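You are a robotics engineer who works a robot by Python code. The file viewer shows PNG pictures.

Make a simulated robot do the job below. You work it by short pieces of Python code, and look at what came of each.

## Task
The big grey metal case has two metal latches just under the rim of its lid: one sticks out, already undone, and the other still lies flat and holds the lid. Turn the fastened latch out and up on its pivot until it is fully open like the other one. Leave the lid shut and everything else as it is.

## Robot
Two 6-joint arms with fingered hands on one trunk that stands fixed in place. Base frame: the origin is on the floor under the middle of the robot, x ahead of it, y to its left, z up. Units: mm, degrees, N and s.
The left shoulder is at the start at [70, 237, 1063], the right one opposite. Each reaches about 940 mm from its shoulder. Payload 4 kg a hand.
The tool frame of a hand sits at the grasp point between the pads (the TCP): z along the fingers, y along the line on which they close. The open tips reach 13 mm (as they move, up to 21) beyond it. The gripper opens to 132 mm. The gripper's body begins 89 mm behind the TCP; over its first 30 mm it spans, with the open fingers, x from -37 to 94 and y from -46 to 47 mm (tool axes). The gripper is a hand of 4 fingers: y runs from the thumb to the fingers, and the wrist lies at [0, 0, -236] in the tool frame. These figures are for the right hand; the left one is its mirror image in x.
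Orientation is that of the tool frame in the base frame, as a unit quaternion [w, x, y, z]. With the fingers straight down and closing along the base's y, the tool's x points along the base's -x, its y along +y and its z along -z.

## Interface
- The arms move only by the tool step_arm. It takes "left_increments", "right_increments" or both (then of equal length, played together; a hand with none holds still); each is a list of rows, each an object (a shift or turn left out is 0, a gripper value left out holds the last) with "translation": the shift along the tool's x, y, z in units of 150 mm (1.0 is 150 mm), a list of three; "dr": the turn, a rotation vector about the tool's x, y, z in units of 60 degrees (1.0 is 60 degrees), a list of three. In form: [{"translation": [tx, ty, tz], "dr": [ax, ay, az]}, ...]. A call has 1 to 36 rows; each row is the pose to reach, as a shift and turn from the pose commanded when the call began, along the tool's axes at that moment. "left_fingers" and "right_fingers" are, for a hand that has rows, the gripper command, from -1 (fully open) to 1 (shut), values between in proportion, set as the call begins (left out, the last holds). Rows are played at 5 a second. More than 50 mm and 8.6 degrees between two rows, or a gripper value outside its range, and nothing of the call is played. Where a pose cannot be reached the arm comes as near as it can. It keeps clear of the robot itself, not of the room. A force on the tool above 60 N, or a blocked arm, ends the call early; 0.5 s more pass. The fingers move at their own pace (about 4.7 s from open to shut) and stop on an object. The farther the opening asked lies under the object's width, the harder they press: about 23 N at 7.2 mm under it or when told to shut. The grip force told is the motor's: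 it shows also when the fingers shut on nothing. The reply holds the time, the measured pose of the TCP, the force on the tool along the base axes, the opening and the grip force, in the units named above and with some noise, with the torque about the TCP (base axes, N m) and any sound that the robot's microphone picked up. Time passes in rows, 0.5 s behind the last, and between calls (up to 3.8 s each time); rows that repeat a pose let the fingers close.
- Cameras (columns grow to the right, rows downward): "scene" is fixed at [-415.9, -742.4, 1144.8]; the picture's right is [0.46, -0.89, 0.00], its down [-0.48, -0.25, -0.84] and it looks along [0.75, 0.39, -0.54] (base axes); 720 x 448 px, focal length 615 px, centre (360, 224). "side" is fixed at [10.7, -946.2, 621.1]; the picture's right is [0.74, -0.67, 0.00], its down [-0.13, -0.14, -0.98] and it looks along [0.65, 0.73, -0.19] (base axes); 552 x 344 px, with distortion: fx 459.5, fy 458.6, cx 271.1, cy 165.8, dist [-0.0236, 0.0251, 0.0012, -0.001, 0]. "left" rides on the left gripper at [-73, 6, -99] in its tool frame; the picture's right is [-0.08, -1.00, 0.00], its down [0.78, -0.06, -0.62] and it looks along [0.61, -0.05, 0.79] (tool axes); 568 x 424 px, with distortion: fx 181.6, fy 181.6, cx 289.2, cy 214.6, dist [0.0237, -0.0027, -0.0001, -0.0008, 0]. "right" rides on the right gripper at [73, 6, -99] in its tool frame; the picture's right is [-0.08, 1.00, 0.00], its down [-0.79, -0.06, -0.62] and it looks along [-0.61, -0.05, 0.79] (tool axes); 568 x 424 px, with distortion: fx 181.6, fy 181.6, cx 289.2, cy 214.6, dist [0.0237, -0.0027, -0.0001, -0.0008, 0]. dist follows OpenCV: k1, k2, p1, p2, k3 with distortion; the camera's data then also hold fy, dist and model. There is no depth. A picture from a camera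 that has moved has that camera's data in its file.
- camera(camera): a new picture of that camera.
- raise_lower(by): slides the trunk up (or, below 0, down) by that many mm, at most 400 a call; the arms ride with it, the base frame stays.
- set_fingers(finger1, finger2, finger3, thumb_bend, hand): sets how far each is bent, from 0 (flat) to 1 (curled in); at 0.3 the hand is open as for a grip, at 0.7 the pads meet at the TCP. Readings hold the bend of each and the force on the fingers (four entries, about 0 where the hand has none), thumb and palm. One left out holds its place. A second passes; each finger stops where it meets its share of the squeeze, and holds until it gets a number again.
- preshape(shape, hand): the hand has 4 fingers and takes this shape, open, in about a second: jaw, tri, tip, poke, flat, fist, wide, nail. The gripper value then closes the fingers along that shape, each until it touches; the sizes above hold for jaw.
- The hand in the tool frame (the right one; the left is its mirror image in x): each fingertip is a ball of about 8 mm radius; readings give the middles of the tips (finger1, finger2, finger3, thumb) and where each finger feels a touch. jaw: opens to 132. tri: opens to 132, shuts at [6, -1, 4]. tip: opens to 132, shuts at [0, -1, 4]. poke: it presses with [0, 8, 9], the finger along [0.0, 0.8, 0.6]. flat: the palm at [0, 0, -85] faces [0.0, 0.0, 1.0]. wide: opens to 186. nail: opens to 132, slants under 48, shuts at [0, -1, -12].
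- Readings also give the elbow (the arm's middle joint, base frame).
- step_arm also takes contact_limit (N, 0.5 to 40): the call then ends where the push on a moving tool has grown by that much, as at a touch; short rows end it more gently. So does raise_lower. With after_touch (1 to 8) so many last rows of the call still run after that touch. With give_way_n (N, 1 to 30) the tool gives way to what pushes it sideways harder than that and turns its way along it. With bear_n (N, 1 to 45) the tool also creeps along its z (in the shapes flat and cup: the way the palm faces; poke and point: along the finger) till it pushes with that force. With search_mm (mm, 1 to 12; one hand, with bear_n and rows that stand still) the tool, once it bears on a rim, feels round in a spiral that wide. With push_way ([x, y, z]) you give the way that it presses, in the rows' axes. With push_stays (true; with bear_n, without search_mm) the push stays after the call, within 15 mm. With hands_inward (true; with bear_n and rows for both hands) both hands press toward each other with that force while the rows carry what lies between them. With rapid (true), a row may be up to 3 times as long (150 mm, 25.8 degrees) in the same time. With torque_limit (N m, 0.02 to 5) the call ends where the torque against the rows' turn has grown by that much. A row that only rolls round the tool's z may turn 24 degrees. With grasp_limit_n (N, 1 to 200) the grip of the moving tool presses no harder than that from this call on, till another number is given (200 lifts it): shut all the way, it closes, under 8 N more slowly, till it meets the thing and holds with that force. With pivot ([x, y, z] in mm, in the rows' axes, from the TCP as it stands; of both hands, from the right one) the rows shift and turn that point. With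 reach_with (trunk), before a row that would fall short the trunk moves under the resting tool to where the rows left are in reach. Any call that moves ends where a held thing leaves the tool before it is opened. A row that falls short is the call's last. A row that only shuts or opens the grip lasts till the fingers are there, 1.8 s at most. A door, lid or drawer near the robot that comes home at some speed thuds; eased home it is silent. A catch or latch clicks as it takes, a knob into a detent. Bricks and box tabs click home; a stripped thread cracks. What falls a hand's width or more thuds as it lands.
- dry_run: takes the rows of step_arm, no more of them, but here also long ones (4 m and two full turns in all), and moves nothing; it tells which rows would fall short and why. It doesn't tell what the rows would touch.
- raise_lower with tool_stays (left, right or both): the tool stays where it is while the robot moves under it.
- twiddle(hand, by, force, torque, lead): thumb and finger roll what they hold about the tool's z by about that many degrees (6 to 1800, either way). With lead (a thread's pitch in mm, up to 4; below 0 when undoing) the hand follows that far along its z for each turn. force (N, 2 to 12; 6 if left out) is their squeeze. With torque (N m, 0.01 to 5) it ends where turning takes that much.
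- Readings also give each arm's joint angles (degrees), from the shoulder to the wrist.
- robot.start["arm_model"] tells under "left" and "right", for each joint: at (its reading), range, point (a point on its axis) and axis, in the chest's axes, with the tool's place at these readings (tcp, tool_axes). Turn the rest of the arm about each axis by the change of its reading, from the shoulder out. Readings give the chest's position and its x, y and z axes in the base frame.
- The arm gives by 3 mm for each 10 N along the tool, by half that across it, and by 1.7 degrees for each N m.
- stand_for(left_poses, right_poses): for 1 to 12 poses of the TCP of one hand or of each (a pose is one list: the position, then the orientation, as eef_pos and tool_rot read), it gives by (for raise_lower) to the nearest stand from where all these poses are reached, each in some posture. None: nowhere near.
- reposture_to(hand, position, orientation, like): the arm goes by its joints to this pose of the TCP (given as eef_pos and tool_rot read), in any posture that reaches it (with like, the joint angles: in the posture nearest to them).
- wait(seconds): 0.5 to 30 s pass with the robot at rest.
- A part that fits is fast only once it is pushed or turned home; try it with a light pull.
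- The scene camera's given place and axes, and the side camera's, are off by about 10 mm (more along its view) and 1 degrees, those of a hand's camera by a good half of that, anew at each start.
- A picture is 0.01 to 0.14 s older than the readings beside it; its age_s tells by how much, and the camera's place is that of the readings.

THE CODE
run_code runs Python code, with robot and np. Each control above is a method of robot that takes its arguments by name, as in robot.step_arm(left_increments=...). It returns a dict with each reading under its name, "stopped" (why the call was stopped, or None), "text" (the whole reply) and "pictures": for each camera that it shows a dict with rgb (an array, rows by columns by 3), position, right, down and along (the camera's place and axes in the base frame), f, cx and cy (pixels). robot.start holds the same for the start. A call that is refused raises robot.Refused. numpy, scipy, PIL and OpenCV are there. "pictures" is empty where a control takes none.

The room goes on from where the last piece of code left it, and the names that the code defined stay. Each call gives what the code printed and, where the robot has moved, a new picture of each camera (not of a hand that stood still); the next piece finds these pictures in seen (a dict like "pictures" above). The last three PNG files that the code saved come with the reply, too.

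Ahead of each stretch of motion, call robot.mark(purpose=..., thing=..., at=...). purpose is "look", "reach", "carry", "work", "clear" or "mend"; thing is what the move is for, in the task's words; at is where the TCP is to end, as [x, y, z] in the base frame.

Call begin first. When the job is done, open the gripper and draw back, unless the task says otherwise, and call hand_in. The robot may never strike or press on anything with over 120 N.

Request:
begin()

```text
The code runs in /workdir/runs/start0.
clock: 0.0
left_eef_pos: [458.8, 236.2, 582.2]
left_tool_rot: [0.0, 0.001, 1.0, 0.0]
left_contact_force: [0.1, 0.1, -0.7]
left_wrist_torque: [-0.02, -0.02, 0.0]
left_width: 132.0
left_grasp_force: 0.1
left_shape: jaw
left_bend: [0.3, 0.3, 0.3, 0.3]
left_finger forces: [0.0, 0.0, 0.0, 0.1, 0.0, 0.1]
left_fingertips: [[-23.2, 73.7, 4.7], [0.0, 73.6, 4.4], [23.6, 74.0, 5.5], [0.0, -75.9, 3.6]]
left_joint angles: [5.2, 0.0, 0.0, 108.8, 0.0, -114.0, 90.0]
left_elbow: [136.6, 237.1, 707.7]
right_eef_pos: [399.9, -470.8, 582.8]
right_tool_rot: [0.0, -0.001, 1.0, 0.0]
right_contact_force: [0.0, -0.6, 0.0]
right_wrist_torque: [0.0, 0.02, 0.01]
right_width: 131.8
right_grasp_force: 0.0
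right_shape: jaw
right_bend: [0.3, 0.3, 0.3, 0.3]
right_finger forces: [0.0, 0.0, 0.0, 0.0, 0.1, 0.0]
right_fingertips: [[22.7, 74.4, 4.6], [-0.6, 74.1, 4.6], [-23.3, 74.5, 5.0], [0.5, -75.2, 4.2]]
right_joint angles: [-10.4, 52.5, 0.0, 105.9, 51.3, -89.4, -77.5]
right_elbow: [61.7, -520.8, 846.8]
trunk travel left (down, up): [-545.0, 395.0]
chest position: [1.1, -0.5, 1063.0]
chest axes: [[1.0, 0.0, -0.0002], [0.0, 1.0, 0.0001], [0.0002, -0.0001, 1.0]]
at 0 s; pictures: scene, right, left, side
```

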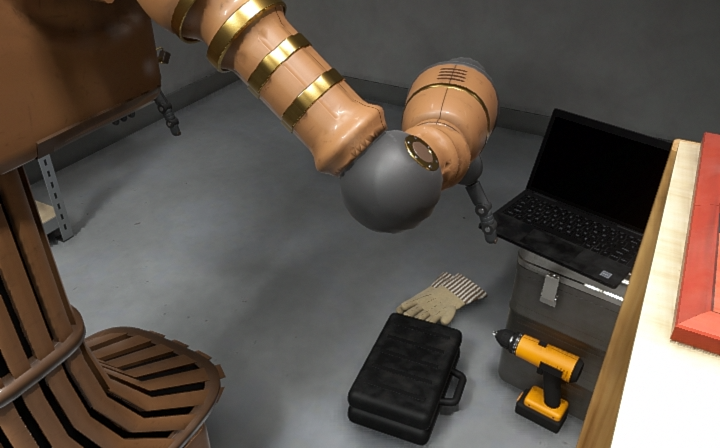

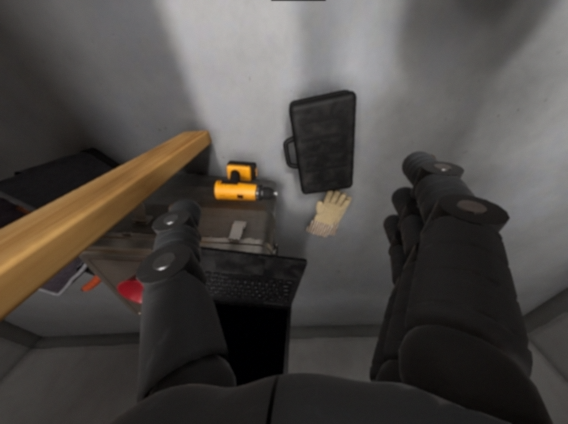

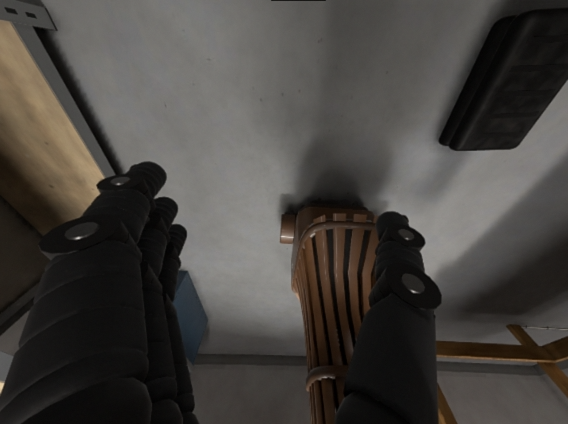

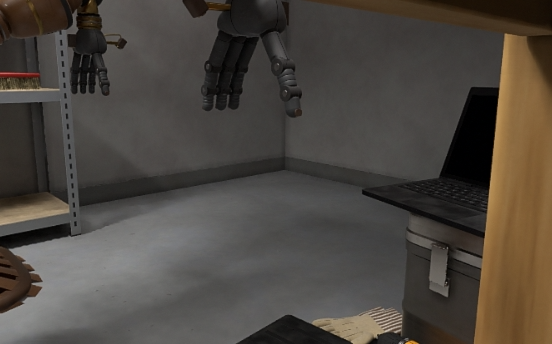

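```python
from PIL import Image
import cv2
S=robot.start
print(S.keys())
P=S['pictures']
for k,v in P.items():
    print(k,{a:(b if a!='rgb' else b.shape) for a,b in v.items()})
def crop(p,box,name,s=5):
    im=Image.fromarray(p['rgb'].astype(np.uint8)).crop(box)
    im=im.resize((im.width*s,im.height*s),Image.BICUBIC); im.save(name)
crop(P['scene'],(480,220,660,440),'a.png',5)
crop(P['side'],(350,170,520,344),'b.png',6)
crop(P['right'],(60,120,340,330),'c.png',4)
print(S['arm_model'])
```

```text
dict_keys(['stopped', 'text', 'clock', 'left_eef_pos', 'left_tool_rot', 'left_contact_force', 'left_wrist_torque', 'left_width', 'left_grasp_force', 'left_shape', 'left_bend', 'left_finger forces', 'left_fingertips', 'left_joint angles', 'left_elbow', 'right_eef_pos', 'right_tool_rot', 'right_contact_force', 'right_wrist_torque', 'right_width', 'right_grasp_force', 'right_shape', 'right_bend', 'right_finger forces', 'right_fingertips', 'right_joint angles', 'right_elbow', 'trunk travel left (down, up)', 'chest position', 'chest axes', 'pictures', 'arm_model'])
scene {'position': array([-415.9, -742.4, 1144.8]), 'right': array([ 0.461 , -0.8874,  0.    ]), 'down': array([-0.4816, -0.2502, -0.8399]), 'along': array([ 0.7453,  0.3872, -0.5427]), 'f': 615.4, 'cx': 360.0, 'cy': 224.0, 'age_s': 0.028, 'rgb': (448, 720, 3)}
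right {'position': array([ 326.5, -465.8,  682.9]), 'right': array([0.0776, 0.997 , 0.0015]), 'down': array([ 0.786 , -0.0621,  0.615 ]), 'along': array([ 0.6132, -0.0466, -0.7885]), 'f': 181.6, 'cx': 289.2, 'cy': 214.6, 'fy': 181.6, 'dist': array([ 0.0237, -0.0027, -0.0001, -0.0008,  0.    ]), 'model': 'radial', 'age_s': 0.037, 'rgb': (424, 568, 3)}
left {'position': array([532. , 244.1, 680.1]), 'right': array([ 7.670e-02, -9.971e-01,  2.000e-04]), 'down': array([-0.7839, -0.0601,  0.6179]), 'along': array([-0.6161, -0.0476, -0.7862]), 'f': 181.6, 'cx': 289.2, 'cy': 214.6, 'fy': 181.6, 'dist': array([ 0.0237, -0.0027, -0.0001, -0.0008,  0.    ]), 'model': 'radial', 'age_s': 0.04, 'rgb': (424, 568, 3)}
side {'position': array([  10.7, -946.2,  621.1]), 'right': array([ 0.7448, -0.6673,  0.    ]), 'down': array([-0.1299, -0.145 , -0.9809]), 'along': array([ 0.6545,  0.7305, -0.1947]), 'f': 459.5, 'cx': 271.1, 'cy': 165.8, 'fy': 458.6, 'dist': array([-0.0236,  0.0251,  0.0012, -0.001 ,  0.    ]), 'model': 'radial', 'age_s': 0.044, 'rgb': (344, 552, 3)}
{'left': {'at': [5.2, 0.0, 0.0, 108.75, 0.0, -113.95, 90.0], 'range': [[-66.0, 170.0], [-23.0, 147.0], [0.0, 0.0], [2.0, 144.0], [-164.0, 164.0], [-115.0, 115.0], [-172.0, 172.0]], 'point': [[69.7, 163.8, 0.3], [69.7, 236.8, 0.2], [79.5, 236.8, -106.8], [133.4, 236.8, -353.8], [246.0, 236.8, -338.0], [458.3, 236.8, -243.6], [458.3, 236.8, -298.6]], 'axis': [[0.0, -1.0, 0.0001], [0.9959, 0.0, 0.0909], [0.0, 0.0, 0.0], [0.0, -1.0, 0.0], [-0.9138, 0.0, -0.4062], [0.0, -1.0, 0.0], [-0.0003, 0.0, 1.0]], 'slides': [False, False, False, False, False, False, False], 'tcp': [458.4, 236.8, -480.0], 'tool_axes': [[-1.0, 0.0, -0.0003], [0.0, 1.0, 0.0], [0.0003, 0.0, -1.0]]}, 'right': {'at': [-10.44, 52.47, 0.0, 105.86, 51.25, -89.42, -77.52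], 'range': [[-66.0, 170.0], [-23.0, 147.0], [0.0, 0.0], [2.0, 144.0], [-164.0, 164.0], [-115.0, 115.0], [-172.0, 172.0]], 'point': [[69.7, -163.7, 0.3], [69.7, -236.6, 0.3], [57.9, -321.9, -64.1], [61.0, -520.9, -220.1], [172.8, -521.0, -240.8], [399.5, -470.7, -243.2], [399.5, -470.7, -298.2]], 'axis': [[0.0, -1.0, 0.0001], [-0.9835, 0.0, 0.181], [0.0, 0.0, 0.0], [0.1436, -0.6092, 0.7799], [0.9762, 0.2167, -0.0104], [0.2168, -0.9762, 0.0001], [-0.0002, -0.0001, -1.0]], 'slides': [False, False, False, False, False, False, False], 'tcp': [399.5, -470.7, -479.6], 'tool_axes': [[-1.0, -0.0007, 0.0002], [-0.0007, 1.0, -0.0001], [-0.0002, -0.0001, -1.0]]}}
at 0 s; pictures: a.png, b.png, c.png
```

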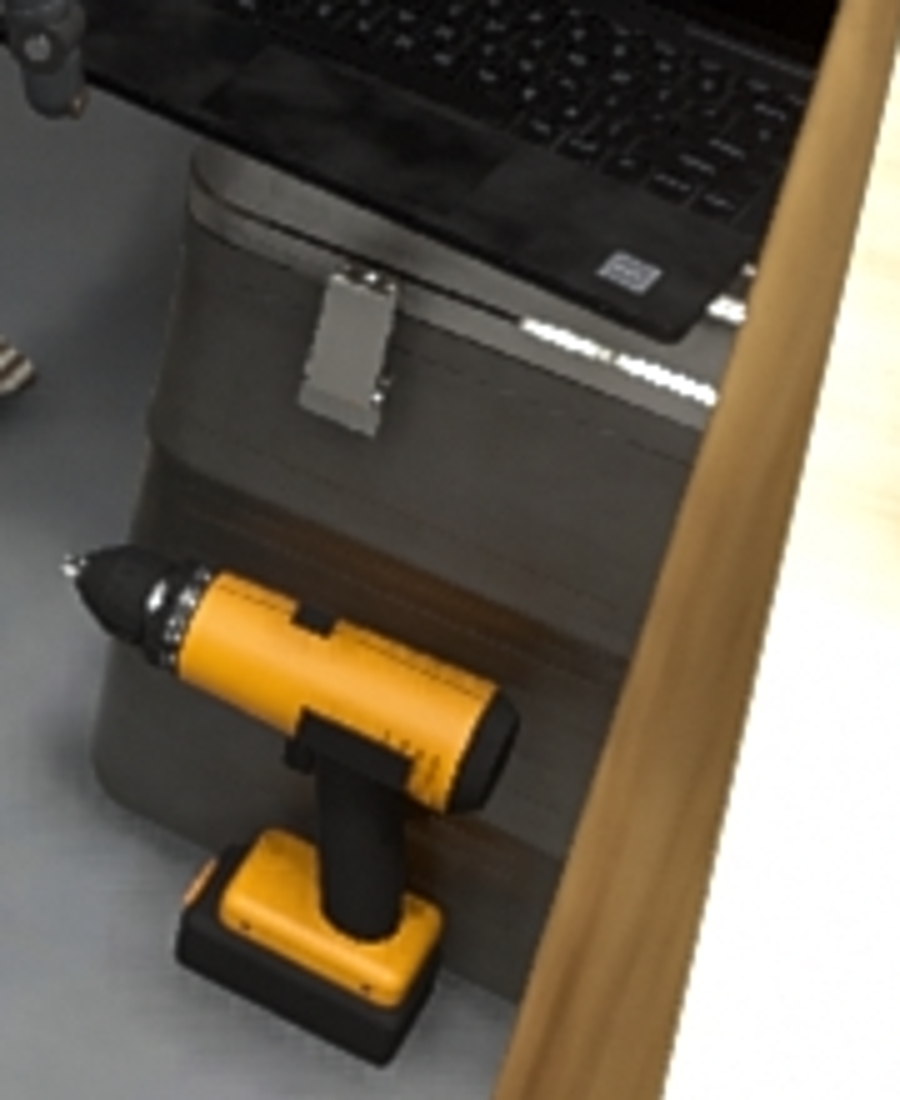

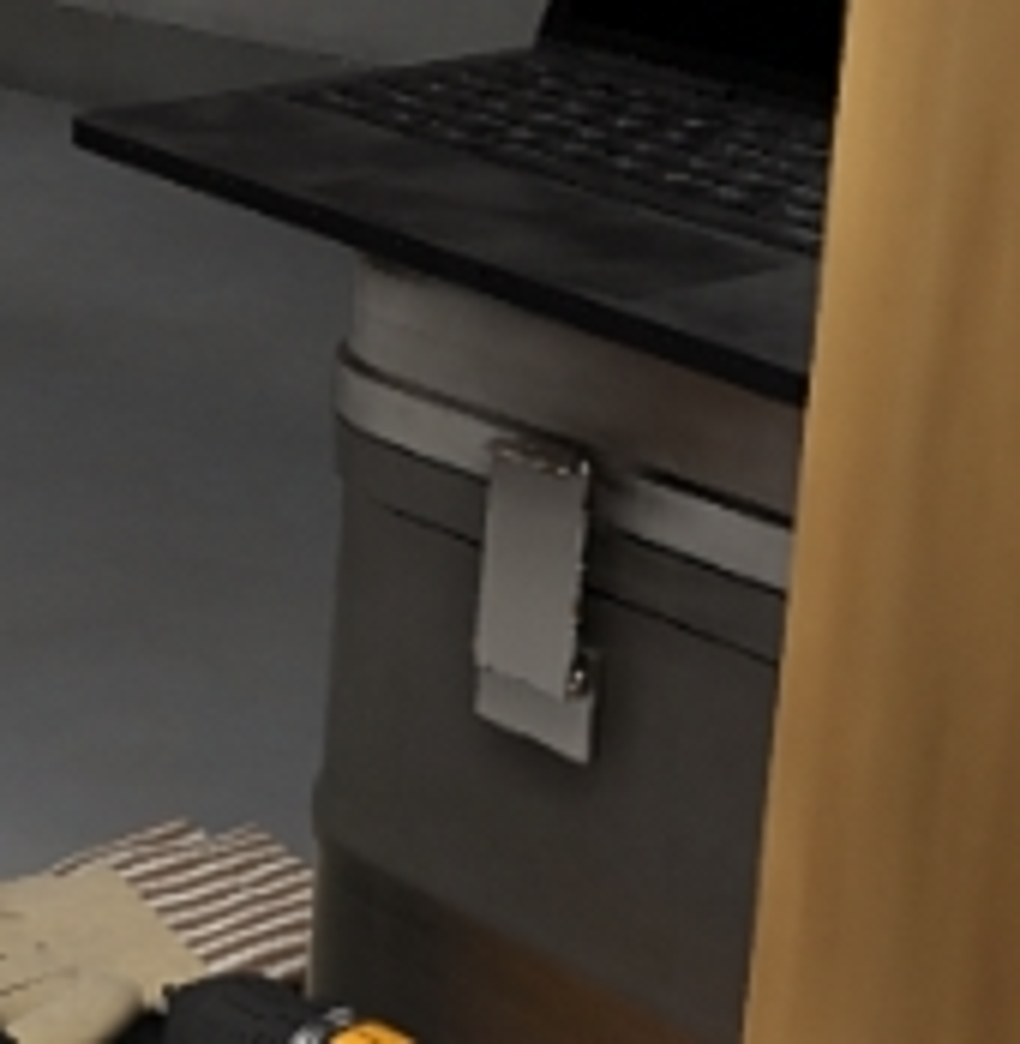

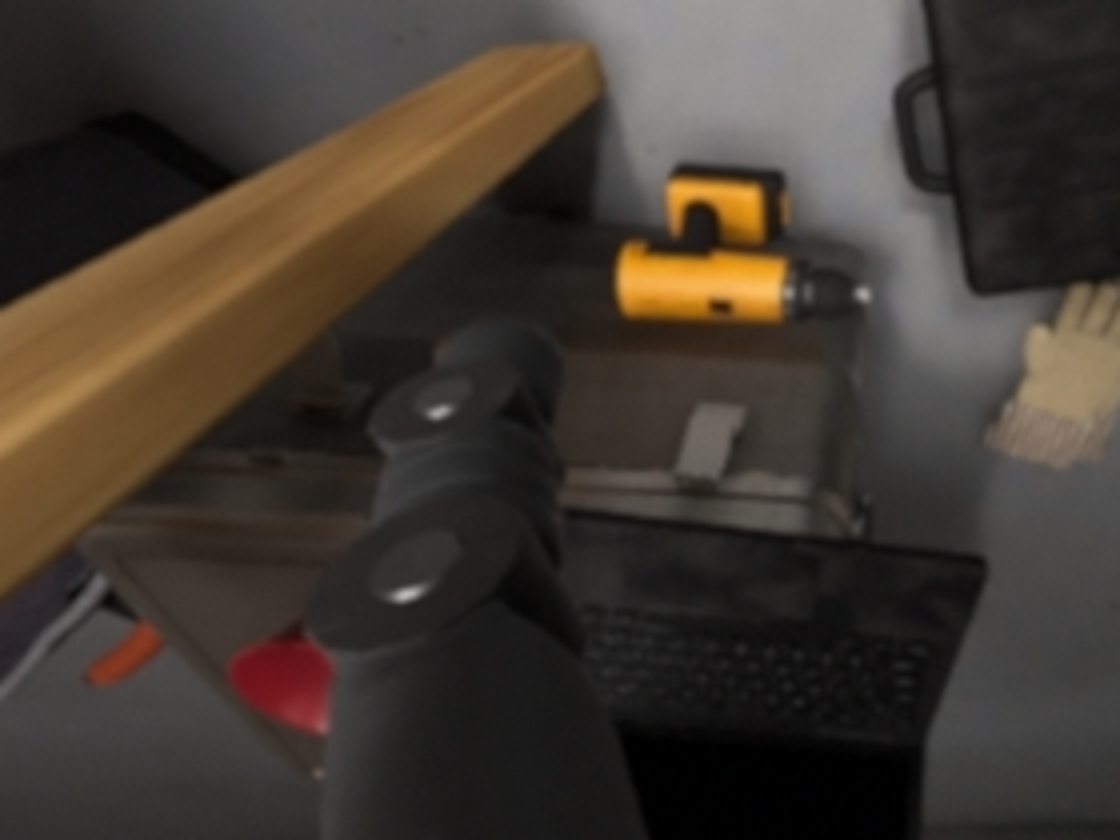

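```python
def grab(cam,n=8):
    ims=[]
    for i in range(n):
        r=robot.camera(camera=cam); p=r['pictures'][cam]; ims.append(p['rgb'].astype(np.float32))
    q=dict(p); q['rgb']=np.mean(ims,0); return q
def crop(p,box,name,s=5,gain=1.0,gamma=1.0):
    a=p['rgb'].astype(np.float32)[box[1]:box[3],box[0]:box[2]]
    a=cv2.resize(a,None,fx=s,fy=s,interpolation=cv2.INTER_CUBIC)
    a=255*np.clip(a*gain/255,0,1)**gamma
    Image.fromarray(a.astype(np.uint8)).save(name)
G={c:grab(c) for c in ['scene','side','right']}
print(robot.camera(camera='side')['text'])
crop(G['right'],(100,185,180,250),'a.png',12,2.5,0.9)
crop(G['side'],(415,230,465,305),'b.png',14,1.6)
crop(G['scene'],(530,265,575,315),'c.png',20,1.5)
```

```text
taken
at 0 s; pictures: a.png, b.png, c.png
```

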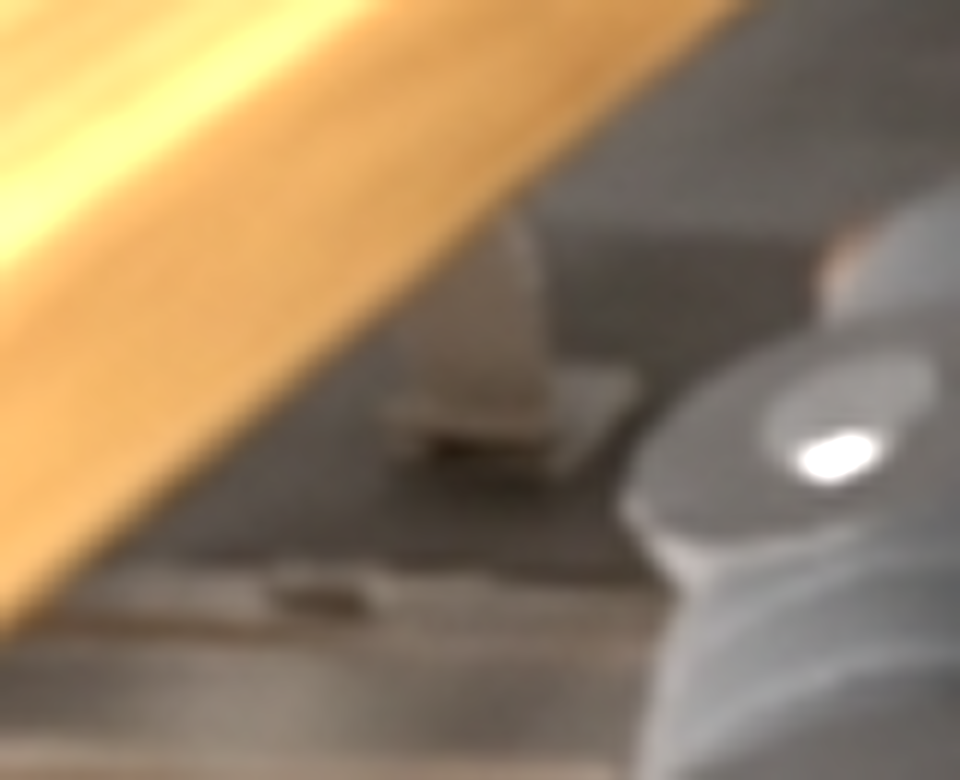

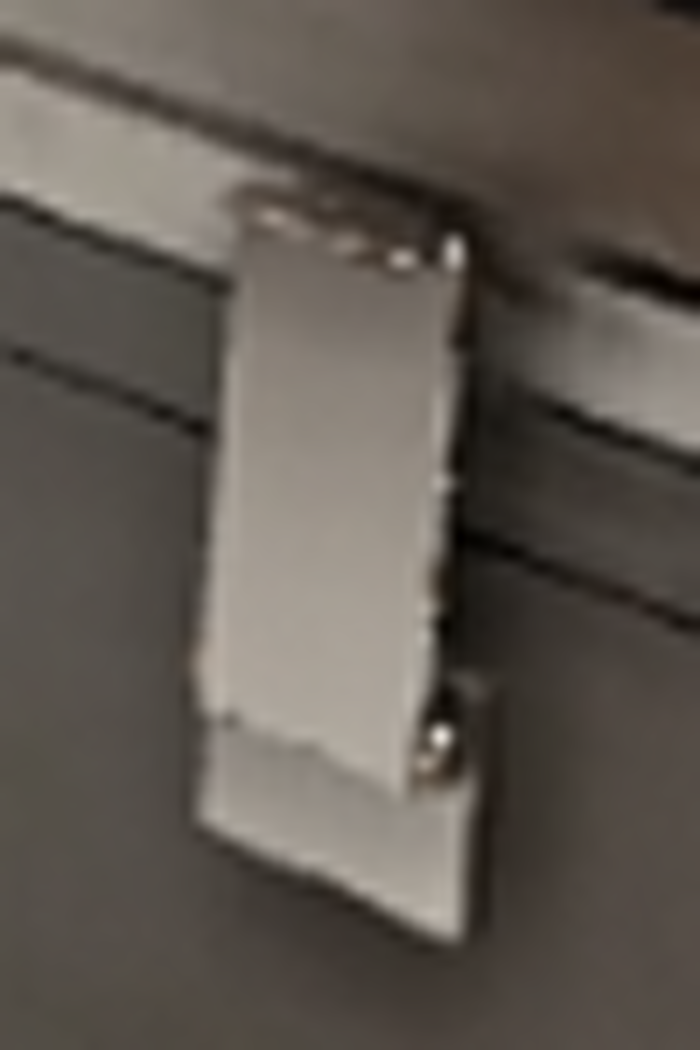

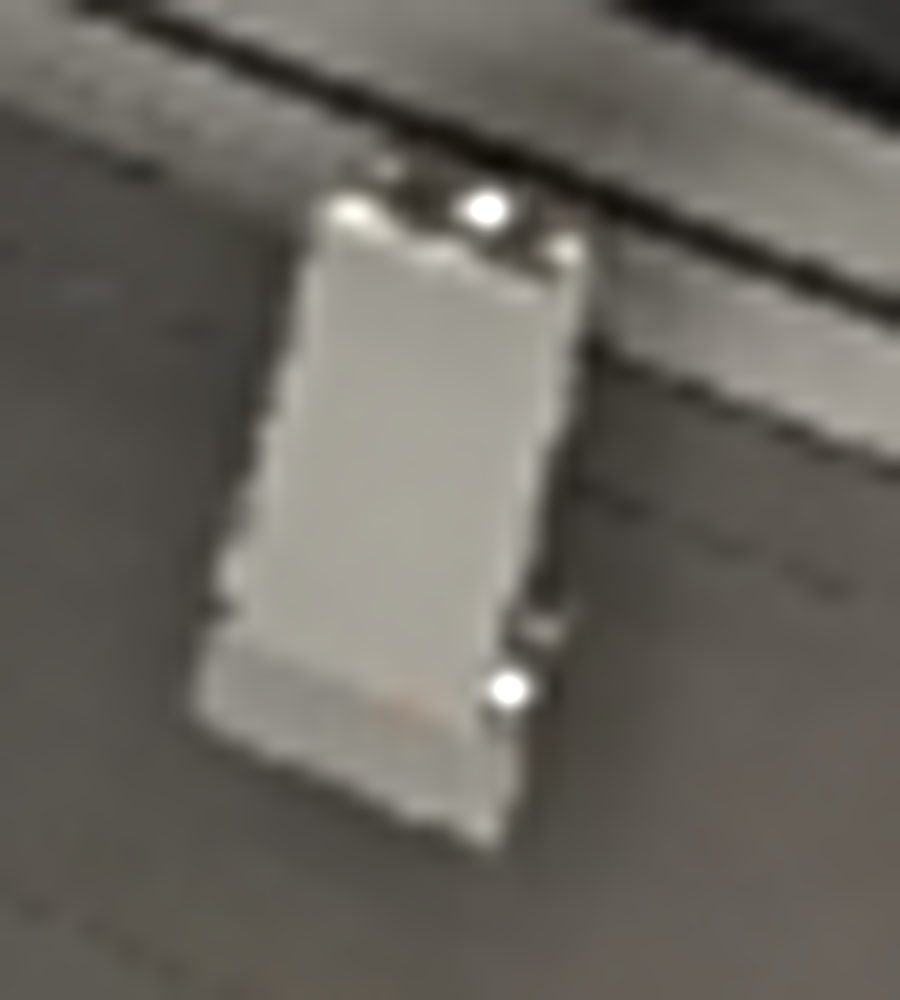

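```python
np.set_printoptions(precision=1,suppress=True)
def K(p): return np.array([[p['f'],0,p['cx']],[0,p.get('fy',p['f']),p['cy']],[0,0,1.]])
def D(p): return np.array(p.get('dist',np.zeros(5)),float)
def ray(p,u,v):
    xy=cv2.undistortPoints(np.array([[[u,v]]],float),K(p),D(p))[0,0]
    d=xy[0]*np.array(p['right'])+xy[1]*np.array(p['down'])+np.array(p['along'])
    return np.array(p['position'],float),d/np.linalg.norm(d)
def proj(p,X):
    X=np.atleast_2d(X).astype(float)
    R=np.array([p['right'],p['down'],p['along']]); c=(X-p['position'])@R.T
    return cv2.projectPoints(c,np.zeros(3),np.zeros(3),K(p),D(p))[0][:,0]
def tri(obs):
    A=np.zeros((3,3));b=np.zeros(3);rs=[ray(*o) for o in obs]
    for o,d in rs:
        M=np.eye(3)-np.outer(d,d);A+=M;b+=M@o
    X=np.linalg.solve(A,b)
    return X,np.array([np.linalg.norm(np.cross(X-o,d)) for o,d in rs])
def onz(p,u,v,z):
    o,d=ray(p,u,v); return o+d*(z-o[2])/d[2]
crop(G['right'],(215,210,265,255),'a.png',20,1.6)
crop(G['right'],(0,60,380,340),'b.png',3,1.8,0.9)
sd=lambda x,y:(G['side'],415+x/14-.5,230+y/14-.5)
sc=lambda x,y:(G['scene'],530+x/20-.5,265+y/20-.5)
for n,a,b in [('topL',(238,215),(320,210)),('topR',(450,275),(565,290)),('pinR',(440,738),(508,690)),('plateBL',(198,822),(192,712)),('plateBR',(460,945),(497,852)),('leverBR',(410,795),(470,735))]:
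    print(n,*tri([sd(*a),sc(*b)]), proj(G['right'],tri([sd(*a),sc(*b)])[0]))
```

```text
topL [ 648.8 -614.1  366.3] [6.1 6.1] [[239.7 241.8]]
topR [ 647.1 -639.5  366.7] [5.6 5.6] [[229.5 242. ]]
pinR [ 647.4 -642.6  314.4] [6. 6.] [[233.4 228. ]]
plateBL [ 657.3 -610.5  290.5] [7. 7.] [[247.4 224.3]]
plateBR [ 652.  -644.6  289.4] [6.2 6.2] [[235.2 223.4]]
leverBR [ 647.5 -639.8  306.9] [6.2 6.2] [[235.  226.2]]
at 0 s; pictures: a.png, b.png
```

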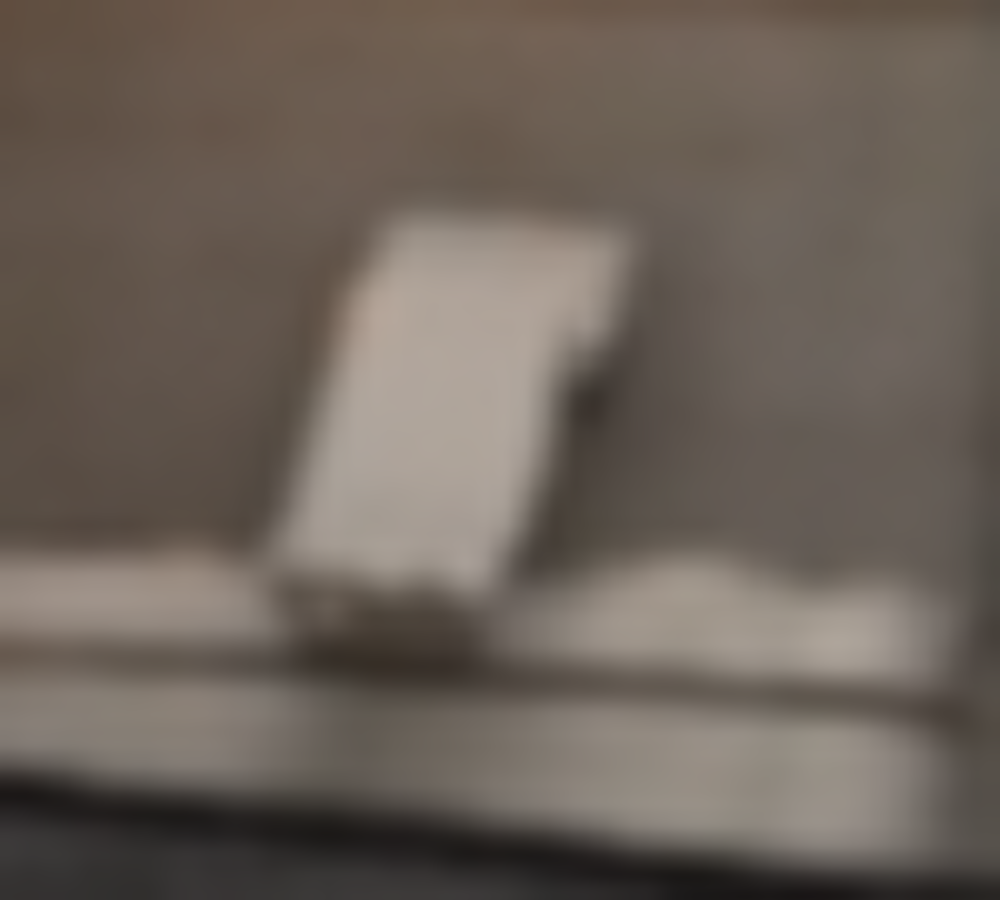

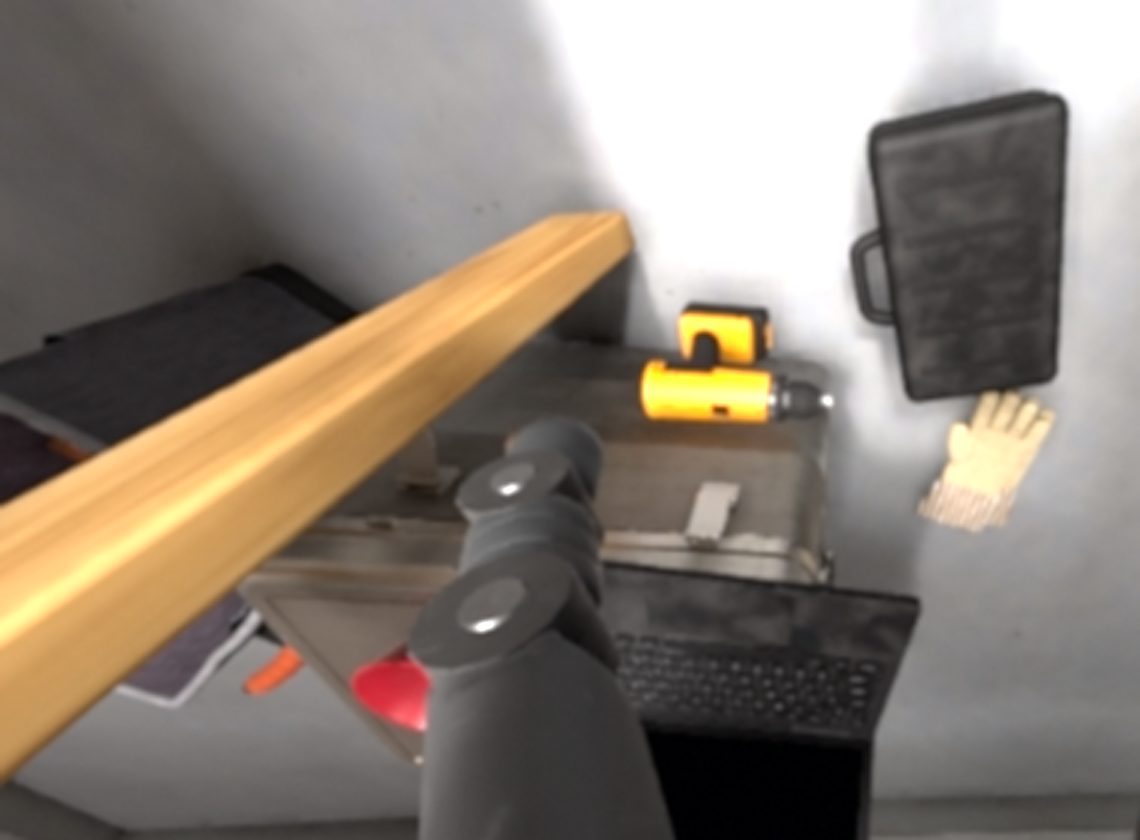

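```python
crop(G['scene'],(360,80,720,448),'a.png',3,1.5,0.8)
crop(G['side'],(180,0,552,344),'b.png',3,1.5,0.8)
crop(G['right'],(170,80,380,340),'c.png',5,1.4,0.8)
```

```text
at 0 s; pictures: a.png, b.png, c.png
```

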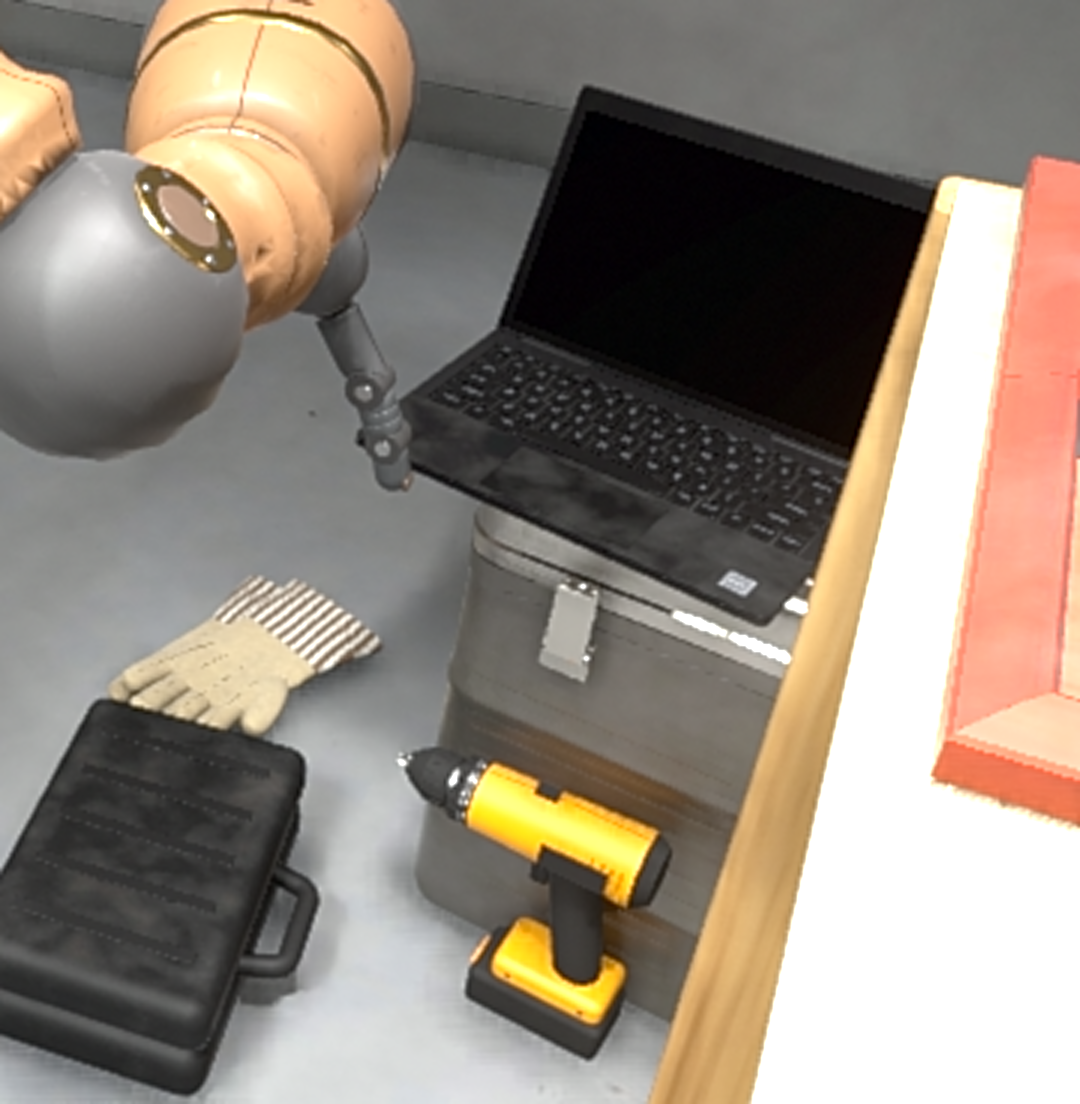

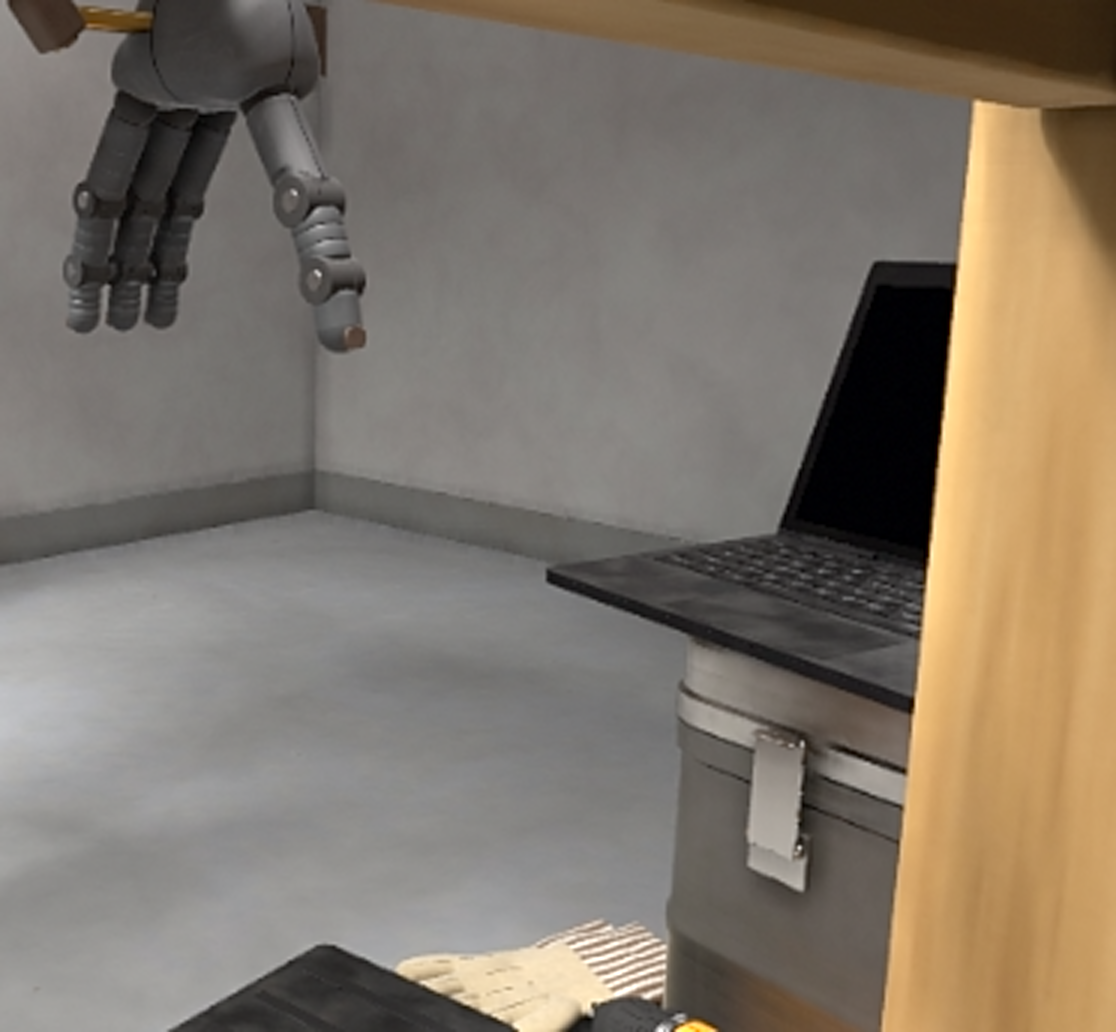

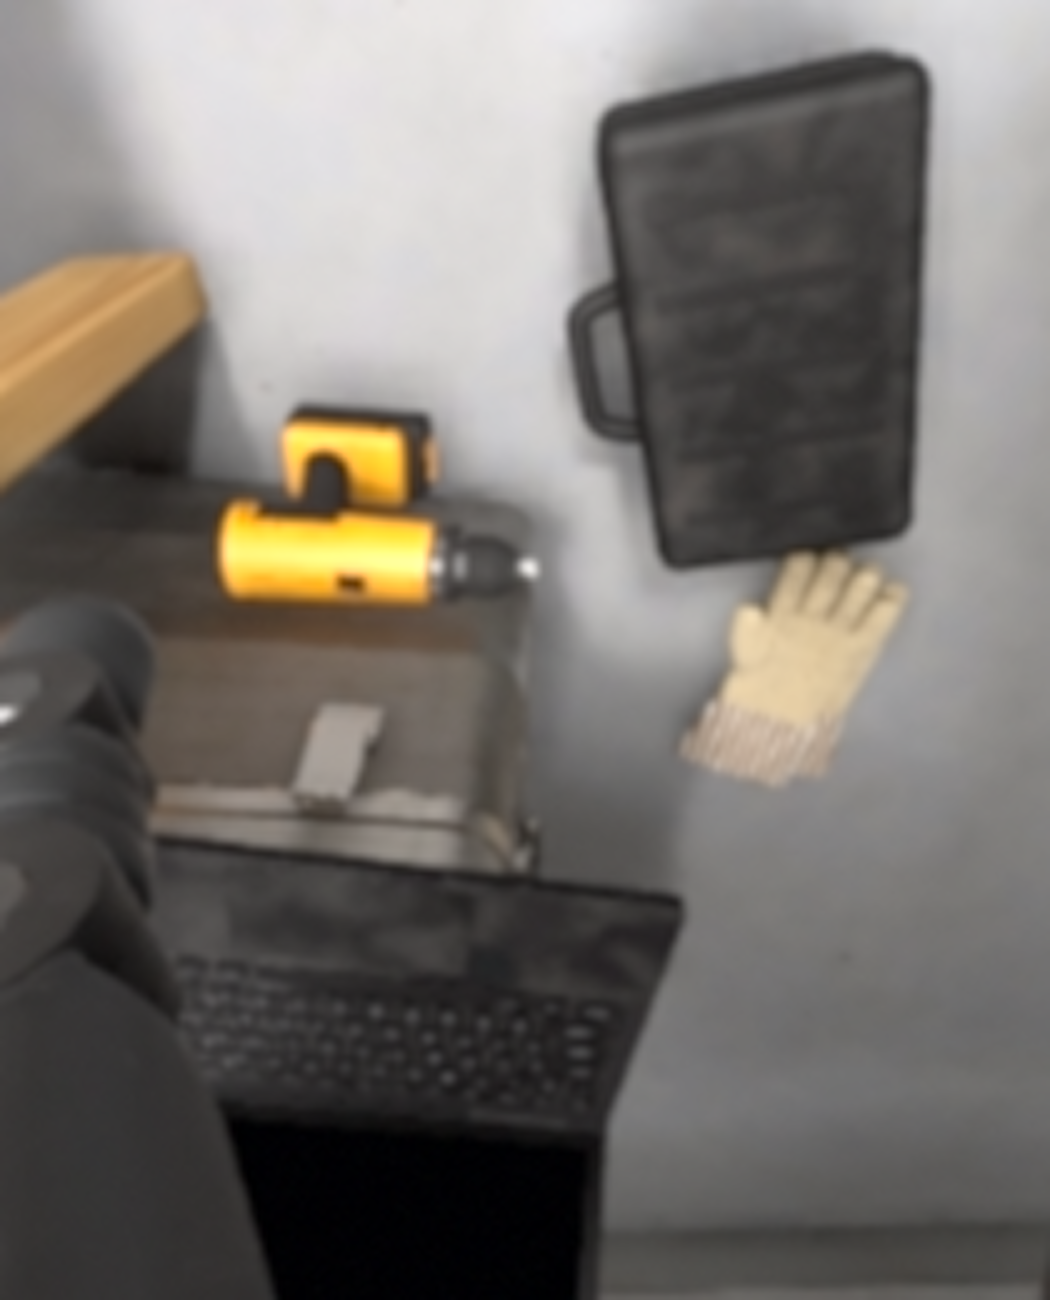

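```python
from scipy.spatial.transform import Rotation as Rot
from scipy.optimize import least_squares
def Rq(q): return Rot.from_quat([q[1],q[2],q[3],q[0]]).as_matrix()
def qR(R):
    q=Rot.from_matrix(R).as_quat(); return [float(q[3]),float(q[0]),float(q[1]),float(q[2])]
def tips(r,h='right'): return np.array(r[h+'_eef_pos'])+np.array(r[h+'_fingertips'])@Rq(r[h+'_tool_rot']).T
A=lambda x,y:('scene',360+x/3-.5,80+y/3-.5)
B=lambda x,y:('side',180+x/3-.5,y/3-.5)
C=lambda x,y:('right',170+x/5-.5,80+y/5-.5)
sd=lambda x,y:('side',415+x/14-.5,230+y/14-.5)
sc=lambda x,y:('scene',530+x/20-.5,265+y/20-.5)
rc=lambda x,y:('right',215+x/20-.5,210+y/20-.5)
pts={'topL':[sd(238,215),sc(320,210),rc(495,592)],'topR':[sd(450,275),sc(565,290),rc(272,570)],
'plateBL':[sd(198,822),sc(192,712),rc(635,228)],'plateBR':[sd(460,945),sc(497,852),rc(390,212)],
'pinR':[sd(440,738),sc(508,690)],
'lapFL':[A(357,438),B(547,570),C(684,908)],'lapBL':[A(500,328),B(780,532),C(605,1130)],'lapTL':[A(585,86),B(873,262)],
'drilltip':[A(403,761),C(529,568)],'glove':[A(382,645),C(680,750)],'glove2':[A(250,577),B(600,920),C(825,775)],
'drillsw':[A(549,790),C(351,583)]}
T=tips(S); TL=tips(S,'left')
known=[(T[3],A(392,474)),(T[3],B(338,332)),(T[0],B(84,318)),(T[1],B(123,315)),(T[2],B(161,313))]
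for X,o in known: print(proj(G[o[0]],X),o)
print(proj(G['scene'],TL),proj(G['side'],TL),proj(G['right'],T))
cams=['scene','side','right']
def adj(p,d):
    q=dict(p); R=Rot.from_rotvec(np.radians(d[3:])).as_matrix()
    q['position']=np.array(p['position'])+d[:3]
    for k in ['right','down','along']: q[k]=R@np.array(p[k])
    return q
names=list(pts)
x0=np.r_[np.zeros(18),np.concatenate([tri([(G[c],u,v) for c,u,v in pts[n]])[0] for n in names])]
def res(x):
    cs={c:adj(G[c],x[6*i:6*i+6]) for i,c in enumerate(cams)}
    r=[x[:3]/7,x[3:6]/.6,x[6:9]/7,x[9:12]/.6,x[12:15]/3.5,x[15:18]/.35]
    for i,n in enumerate(names):
        for c,u,v in pts[n]: r.append((proj(cs[c],x[18+3*i:21+3*i])[0]-[u,v])/(1.5 if 'glove' in n else .6))
    for X,(c,u,v) in known: r.append((proj(cs[c],X)[0]-[u,v])/1.)
    return np.concatenate(r)
s=least_squares(res,x0); print(s.cost,s.x[:18].reshape(3,6).round(2).tolist())
for i,n in enumerate(names): print(n,s.x[18+3*i:21+3*i],x0[18+3*i:21+3*i])
dc={c:s.x[6*i:6*i+6] for i,c in enumerate(cams)}
GA={c:adj(G[c],dc[c]) for c in cams}
f=lambda o,z:onz(GA[o[0]],o[1],o[2],z)
print('leg',f(C(65,258),0),f(C(190,255),0),f(C(207,305),0))
print('lapFR',f(A(765,622),420))
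print('drill back',f(C(220,550),200))
```

```text
[[485.2 244.9]] ('scene', 490.16666666666663, 237.5)
[[289.8 110.6]] ('side', 292.1666666666667, 110.16666666666667)
[[204.7 105.7]] ('side', 207.5, 105.5)
[[218.3 105. ]] ('side', 220.5, 104.5)
[[230.7 104.6]] ('side', 233.16666666666666, 103.83333333333333)
[[129.  126.5]
 [121.2 130.2]
 [113.1 134.6]
 [172.9 143.4]] [[ 90.3  91.6]
 [ 81.6  91.7]
 [ 72.5  92.4]
 [103.9  93. ]] [[410.4 166.4]
 [398.5 199. ]
 [390.1 223.7]
 [184.9 212.1]]
6.420177385322131 [[-2.4, 1.96, -3.37, -0.51, 0.38, 0.51], [-6.36, 0.3, -2.75, 0.14, -0.18, -0.15], [0.97, -0.82, -1.81, -0.0, 0.2, 0.14]]
topL [ 638.6 -613.   363.1] [ 643.7 -614.9  367.1]
topR [ 634.3 -639.2  364.6] [ 638.3 -641.1  368.7]
plateBL [ 644.3 -610.6  288.6] [ 648.  -612.4  293.8]
plateBR [ 639.4 -644.4  287.6] [ 643.  -646.1  292.7]
pinR [ 635.7 -642.   312.2] [ 647.4 -642.6  314.4]
lapFL [ 670.  -453.3  416.1] [ 677.8 -454.1  419. ]
lapBL [ 862.4 -502.6  420.9] [ 874.2 -503.9  423.3]
lapTL [ 929.5 -520.5  599.8] [ 945.9 -521.4  604.1]
drilltip [ 626.5 -532.6  174.9] [ 619.  -534.4  198.9]
glove [ 943.1 -431.3   13.4] [ 916.4 -438.5   54.4]
glove2 [1009.6 -276.3   -6.6] [1013.6 -279.5    0.9]
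drillsw [ 611.9 -639.7  206.6] [ 609.7 -639.7  221.7]
leg [ 460.8 -846.1    0. ] [ 464.6 -759.8    0. ] [ 497.7 -759.6   -0. ]
lapFR [ 585.6 -743.9  420. ]
drill back [ 586.4 -714.1  200. ]
at 0 s; pictures: none, as the robot has not moved
```

```python
print('rim scene',f(sc(100,8),366),f(sc(880,305),366),f(A(674,613),366))
print('rim side',f(sd(0,50),366),f(sd(700,300),366),f(B(905,773),366))
r2=lambda x,y:('right',100+x/12-.5,185+y/12-.5)
print('rim right',f(rc(950,712),366),f(rc(0,655),366),f(r2(100,625),366),f(r2(320,600),364))
print('laptop edge side',f(B(547,570),418),f(B(912,700),418))
print('laptop edge scene',f(A(415,468),418),f(A(762,617),418))
# table edge
for z in (750,800,850,900):
    print(z,f(A(955,178),z),f(A(750,1100),z),f(A(940,182),z),f(A(648,1100),z-40))
for z in (650,700,750): print('side apron',z,f(B(380,0),z),f(B(975,100),z))
o,d=ray(GA['side'],*B(975,100)[1:]); print([o+d*t for t in (450,500,520,550)])
o,d=ray(GA['side'],*B(884,1030)[1:]); print([o+d*t for t in (500,550,600)])
o,d=ray(GA['side'],*B(380,0)[1:]); print([o+d*t for t in (200,250,300)])
```

```text
rim scene [ 656.6 -585.3  366. ] [ 644.9 -667.5  366. ] [ 641.7 -689.1  366. ]
rim side [ 660.5 -570.1  366. ] [ 644.7 -662.3  366. ] [ 639.1 -689.4  366. ]
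rim right [ 662.5 -560.2  366. ] [ 643.  -675.2  366. ] [ 603.7 -916.2  366. ] [ 602.4 -873.   364. ]
laptop edge side [ 665.7 -456.9  418. ] [ 593.5 -707.9  418. ]
laptop edge scene [ 648.6 -502.2  418. ] [ 592.6 -741.5  418. ]
750 [ 528.3 -768.4  750. ] [ -71.6 -769.8  750. ] [ 519.9 -762.3  750. ] [ -49.4 -748.   710. ]
800 [ 407.4 -764.8  800. ] [-115.9 -766.   800. ] [ 400.1 -759.5  800. ] [ -92.1 -747.1  760. ]
850 [ 286.5 -761.3  850. ] [-160.1 -762.3  850. ] [ 280.2 -756.7  850. ] [-134.9 -746.2  810. ]
900 [ 165.6 -757.7  900. ] [-204.4 -758.5  900. ] [ 160.4 -753.9  900. ] [-177.7 -745.4  860. ]
side apron 650 [ 148.8 -807.3  650. ] [ 357.  -805.3  650. ]
side apron 700 [ 377.  -588.3  700. ] [ 914.2 -583.2  700. ]
side apron 750 [ 605.2 -369.3  750. ] [1471.3 -361.2  750. ]
[array([ 420.9, -779.9,  655.7]), array([ 467.2, -761.4,  659.9]), array([ 485.7, -754. ,  661.5]), array([ 513.5, -743. ,  664. ])]
[array([ 408.3, -783.7,  372.4]), array([ 448.7, -767.5,  347.8]), array([ 489.1, -751.3,  323.2])]
[array([ 146.9, -809.1,  649.6]), array([ 182.5, -774.9,  657.4]), array([ 218.1, -740.7,  665.2])]
at 0 s; pictures: none, as the robot has not moved
```

```python
yaw=np.radians(9.7)
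n=np.array([-np.cos(yaw),np.sin(yaw),0]); a=np.array([np.sin(yaw),np.cos(yaw),0]); up=np.array([0,0,1.])
def onplane(p,u,v,P0,N):
    o,d=ray(p,u,v); return o+d*((P0-o)@N)/(d@N)
PB=np.array([641.9,-627.5,288.1])
g=lambda o,P0,N:onplane(GA[o[0]],o[1],o[2],P0,N)
loc=lambda X:np.array([(X-PB)@n,(X-PB)@a,X[2]])
for i,nm in enumerate(names): print(nm,loc(s.x[18+3*i:21+3*i]))
print('other plate BL',loc(g(r2(640,375),PB,n)),'TL',loc(g(r2(562,475),PB,n)),'catch',loc(g(r2(320,600),PB,n)))
print('this plate TL',loc(g(rc(608,352),PB,n)),'BL',loc(g(rc(635,228),PB,n)),'TR',loc(g(sd(488,682),PB,n)))
ab=loc(g(r2(640,375),PB,n))[1]
for xy in [(550,425),(548,350),(545,270),(520,205)]:
    print(xy,loc(g(r2(*xy),PB+a*(ab-4),a)))
print('side profile of right edge')
for xy in [(410,795),(440,738),(445,270),(455,245),(470,235),(465,330)]:
    print(xy,loc(g(sd(*xy),PB+a*(-13),a)))
for xy in [(470,735),(508,690),(565,290),(565,245),(590,225)]:
    print(xy,loc(g(sc(*xy),PB+a*(-13),a)))
```

```text
topL [  5.7  13.7 363.1]
topR [  5.5 -12.9 364.6]
plateBL [  0.5  17.1 288.6]
plateBR [ -0.4 -17.1 287.6]
pinR [  3.6 -15.4 312.2]
lapFL [  1.7 176.5 416.1]
lapBL [-196.3  160.3  420.9]
lapTL [-265.4  153.9  599.8]
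drilltip [ 31.2  91.  174.9]
glove [-263.8  244.2   13.4]
glove2 [-303.3  408.1   -6.6]
drillsw [ 27.5 -17.1 206.6]
other plate BL [   0.  -228.8  293. ] TL [   0.  -225.2  326.7] catch [  -0.  -246.1  366.3]
this plate TL [ -0.   17.7 313.4] BL [ -0.   16.5 287.4] TR [ -0.  -18.2 318.9]
(550, 425) [   3.8 -232.8  315.6]
(548, 350) [  17.9 -232.8  307.5]
(545, 270) [  32.9 -232.8  299.2]
(520, 205) [  48.4 -232.8  297.7]
side profile of right edge
(410, 795) [  4.6 -13.  304.8]
(440, 738) [  0.2 -13.  310.3]
(445, 270) [  5.8 -13.  365.5]
(455, 245) [  4.4 -13.  368.1]
(470, 235) [  2.  -13.  368.7]
(465, 330) [  1.5 -13.  357.8]
(470, 735) [  5.2 -13.  305.7]
(508, 690) [ -5. -13. 305.]
(565, 290) [  8.1 -13.  366.4]
(565, 245) [ 11.8 -13.  374.5]
(590, 225) [  4.6 -13.  372.5]
at 0 s; pictures: none, as the robot has not moved
```

```python
M=S['arm_model']['right']
def fk(q,chest):
    R=np.eye(3);t=np.zeros(3);Ps=[]
    for i in range(7):
        ax=np.array(M['axis'][i]);p=np.array(M['point'][i]);Ps.append(R@p+t+chest)
        if np.linalg.norm(ax)<.5: continue
        Ri=Rot.from_rotvec(ax/np.linalg.norm(ax)*np.radians(q[i]-M['at'][i])).as_matrix()
        t=t+R@(p-Ri@p);R=R@Ri
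    return R@np.array(M['tcp'])+t+chest,R@np.array(M['tool_axes']).T,np.array(Ps)
def ik(p,R,chest,q0):
    def e(q):
        pp,RR,_=fk(q,chest); return np.r_[pp-p,200*Rot.from_matrix(RR@R.T).as_rotvec(),q[2]]
    s=least_squares(e,q0); return s.x,s.cost
def Rtool(tilt):
    t=np.radians(tilt); z=-n*np.cos(t)-up*np.sin(t); return np.c_[np.cross(a,z),a,z]
W=lambda N,Aa,Z:np.array([PB[0],PB[1],0])+n*N+a*Aa+up*Z
for dz in (-150,-200,-250,-300,-350):
    ch=np.array([1.1,-.5,1063+dz]);q=np.array(M['at'])
    for (N,Z,tl) in [(90,380,20),(14,354,20),(45,343,25),(55,300,35)]:
        q,c=ik(W(N,0,Z),Rtool(tl),ch,q); print(dz,N,q,round(c,2),fk(q,ch)[2][3],fk(q,ch)[2][5])
print(robot.stand_for(right_poses=[list(W(N,0,Z))+qR(Rtool(tl)) for (N,Z,tl) in [(90,380,20),(14,354,20),(45,343,25),(55,300,35)]])['text'])
```

```text
-150 90 [ -8.7  39.7   0.   65.3  -1.5  10.  -46.5] 0.0 [  60.1 -465.9  635.8] [ 334.2 -574.9  460.8]
-150 14 [ 13.7  32.7   0.   37.6 -27.8  20.7 -33.3] 0.0 [ 172.9 -431.   627.9] [ 409.1 -587.7  434.8]
-150 45 [  5.8  34.7  -0.   48.4 -42.3  14.3 -14.8] 0.0 [ 131.9 -441.4  623.5] [ 386.3 -583.8  442.9]
-150 55 [  9.9  33.5  -0.   42.4 -76.3  16.3  15.1] 0.0 [ 153.2 -434.9  624.3] [ 396.8 -585.6  435.6]
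-200 90 [-14.7  46.3   0.   76.7  38.9   3.6 -79.4] 0.0 [  38.5 -496.3  615.8] [ 334.2 -574.9  460.8]
-200 14 [  5.6  37.3  -0.   55.4 -43.4  11.4 -10.4] 0.0 [ 129.8 -454.6  582.8] [ 409.1 -587.7  434.8]
-200 45 [ -0.8  39.8   0.   63.  -74.1   8.7  24.2] 0.0 [  98.3 -466.7  587.6] [ 386.3 -583.8  442.9]
-200 55 [   2.5   38.3    0.    58.7 -105.6   16.2   52.3] 0.0 [ 114.4 -459.2  583.6] [ 396.8 -585.6  435.6]
-250 90 [-20.4  54.8  -0.   86.  -58.1  -6.3  26.4] 0.0 [  28.  -530.   608.7] [ 334.2 -574.9  460.8]
-250 14 [  0.5  42.6   0.   67.5 -82.1   7.   35. ] 0.0 [ 104.5 -479.7  549.7] [ 409.1 -587.7  434.8]
-250 45 [  -5.7   45.8   -0.    73.8 -117.1    8.5   74.4] 0.0 [  77.3 -494.   561.5] [ 386.3 -583.8  442.9]
-250 55 [  -2.5   43.8   -0.    70.2 -122.5   18.9   76.7] 0.0 [  90.8 -485.4  553.6] [ 396.8 -585.6  435.6]
-300 90 [-27.9  66.9   0.   93.7 -49.1 -13.9  29.6] 0.0 [  32.7 -566.7  624.1] [ 334.2 -574.9  460.8]
-300 14 [  -3.3   48.7    0.    76.8 -127.2    8.1   87.1] 0.0 [  88.4 -506.3  525.2] [ 409.1 -587.7  434.8]
-300 45 [  -9.9   53.     0.    82.4 -142.2   11.1  107.7] 0.0 [  64.7 -523.3  545.3] [ 386.3 -583.8  442.9]
-300 55 [  -6.6   50.4    0.    79.3 -130.9   21.8   93.3] 0.0 [  75.9 -513.3  532.7] [ 396.8 -585.6  435.6]
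-350 90 [-44.3  90.   -0.   99.1 -53.8 -31.2  57.1] 29.78 [  93.2 -595.6  691.5] [ 338.  -572.5  452.3]
-350 14 [  -6.6   55.9   -0.    84.3 -147.6   11.2  115.5] 0.0 [  78.8 -533.8  509.9] [ 409.1 -587.7  434.8]
-350 45 [ -14.3   62.1    0.    89.5 -156.2   13.6  131.5] 0.0 [  59.6 -553.8  542.8] [ 386.3 -583.8  442.9]
-350 55 [ -10.3   58.4   -0.    86.7 -135.    23.8  106.7] 0.0 [  67.9 -542.3  522.7] [ 396.8 -585.6  435.6]
by: -300.0
at 0 s; pictures: scene, side
```

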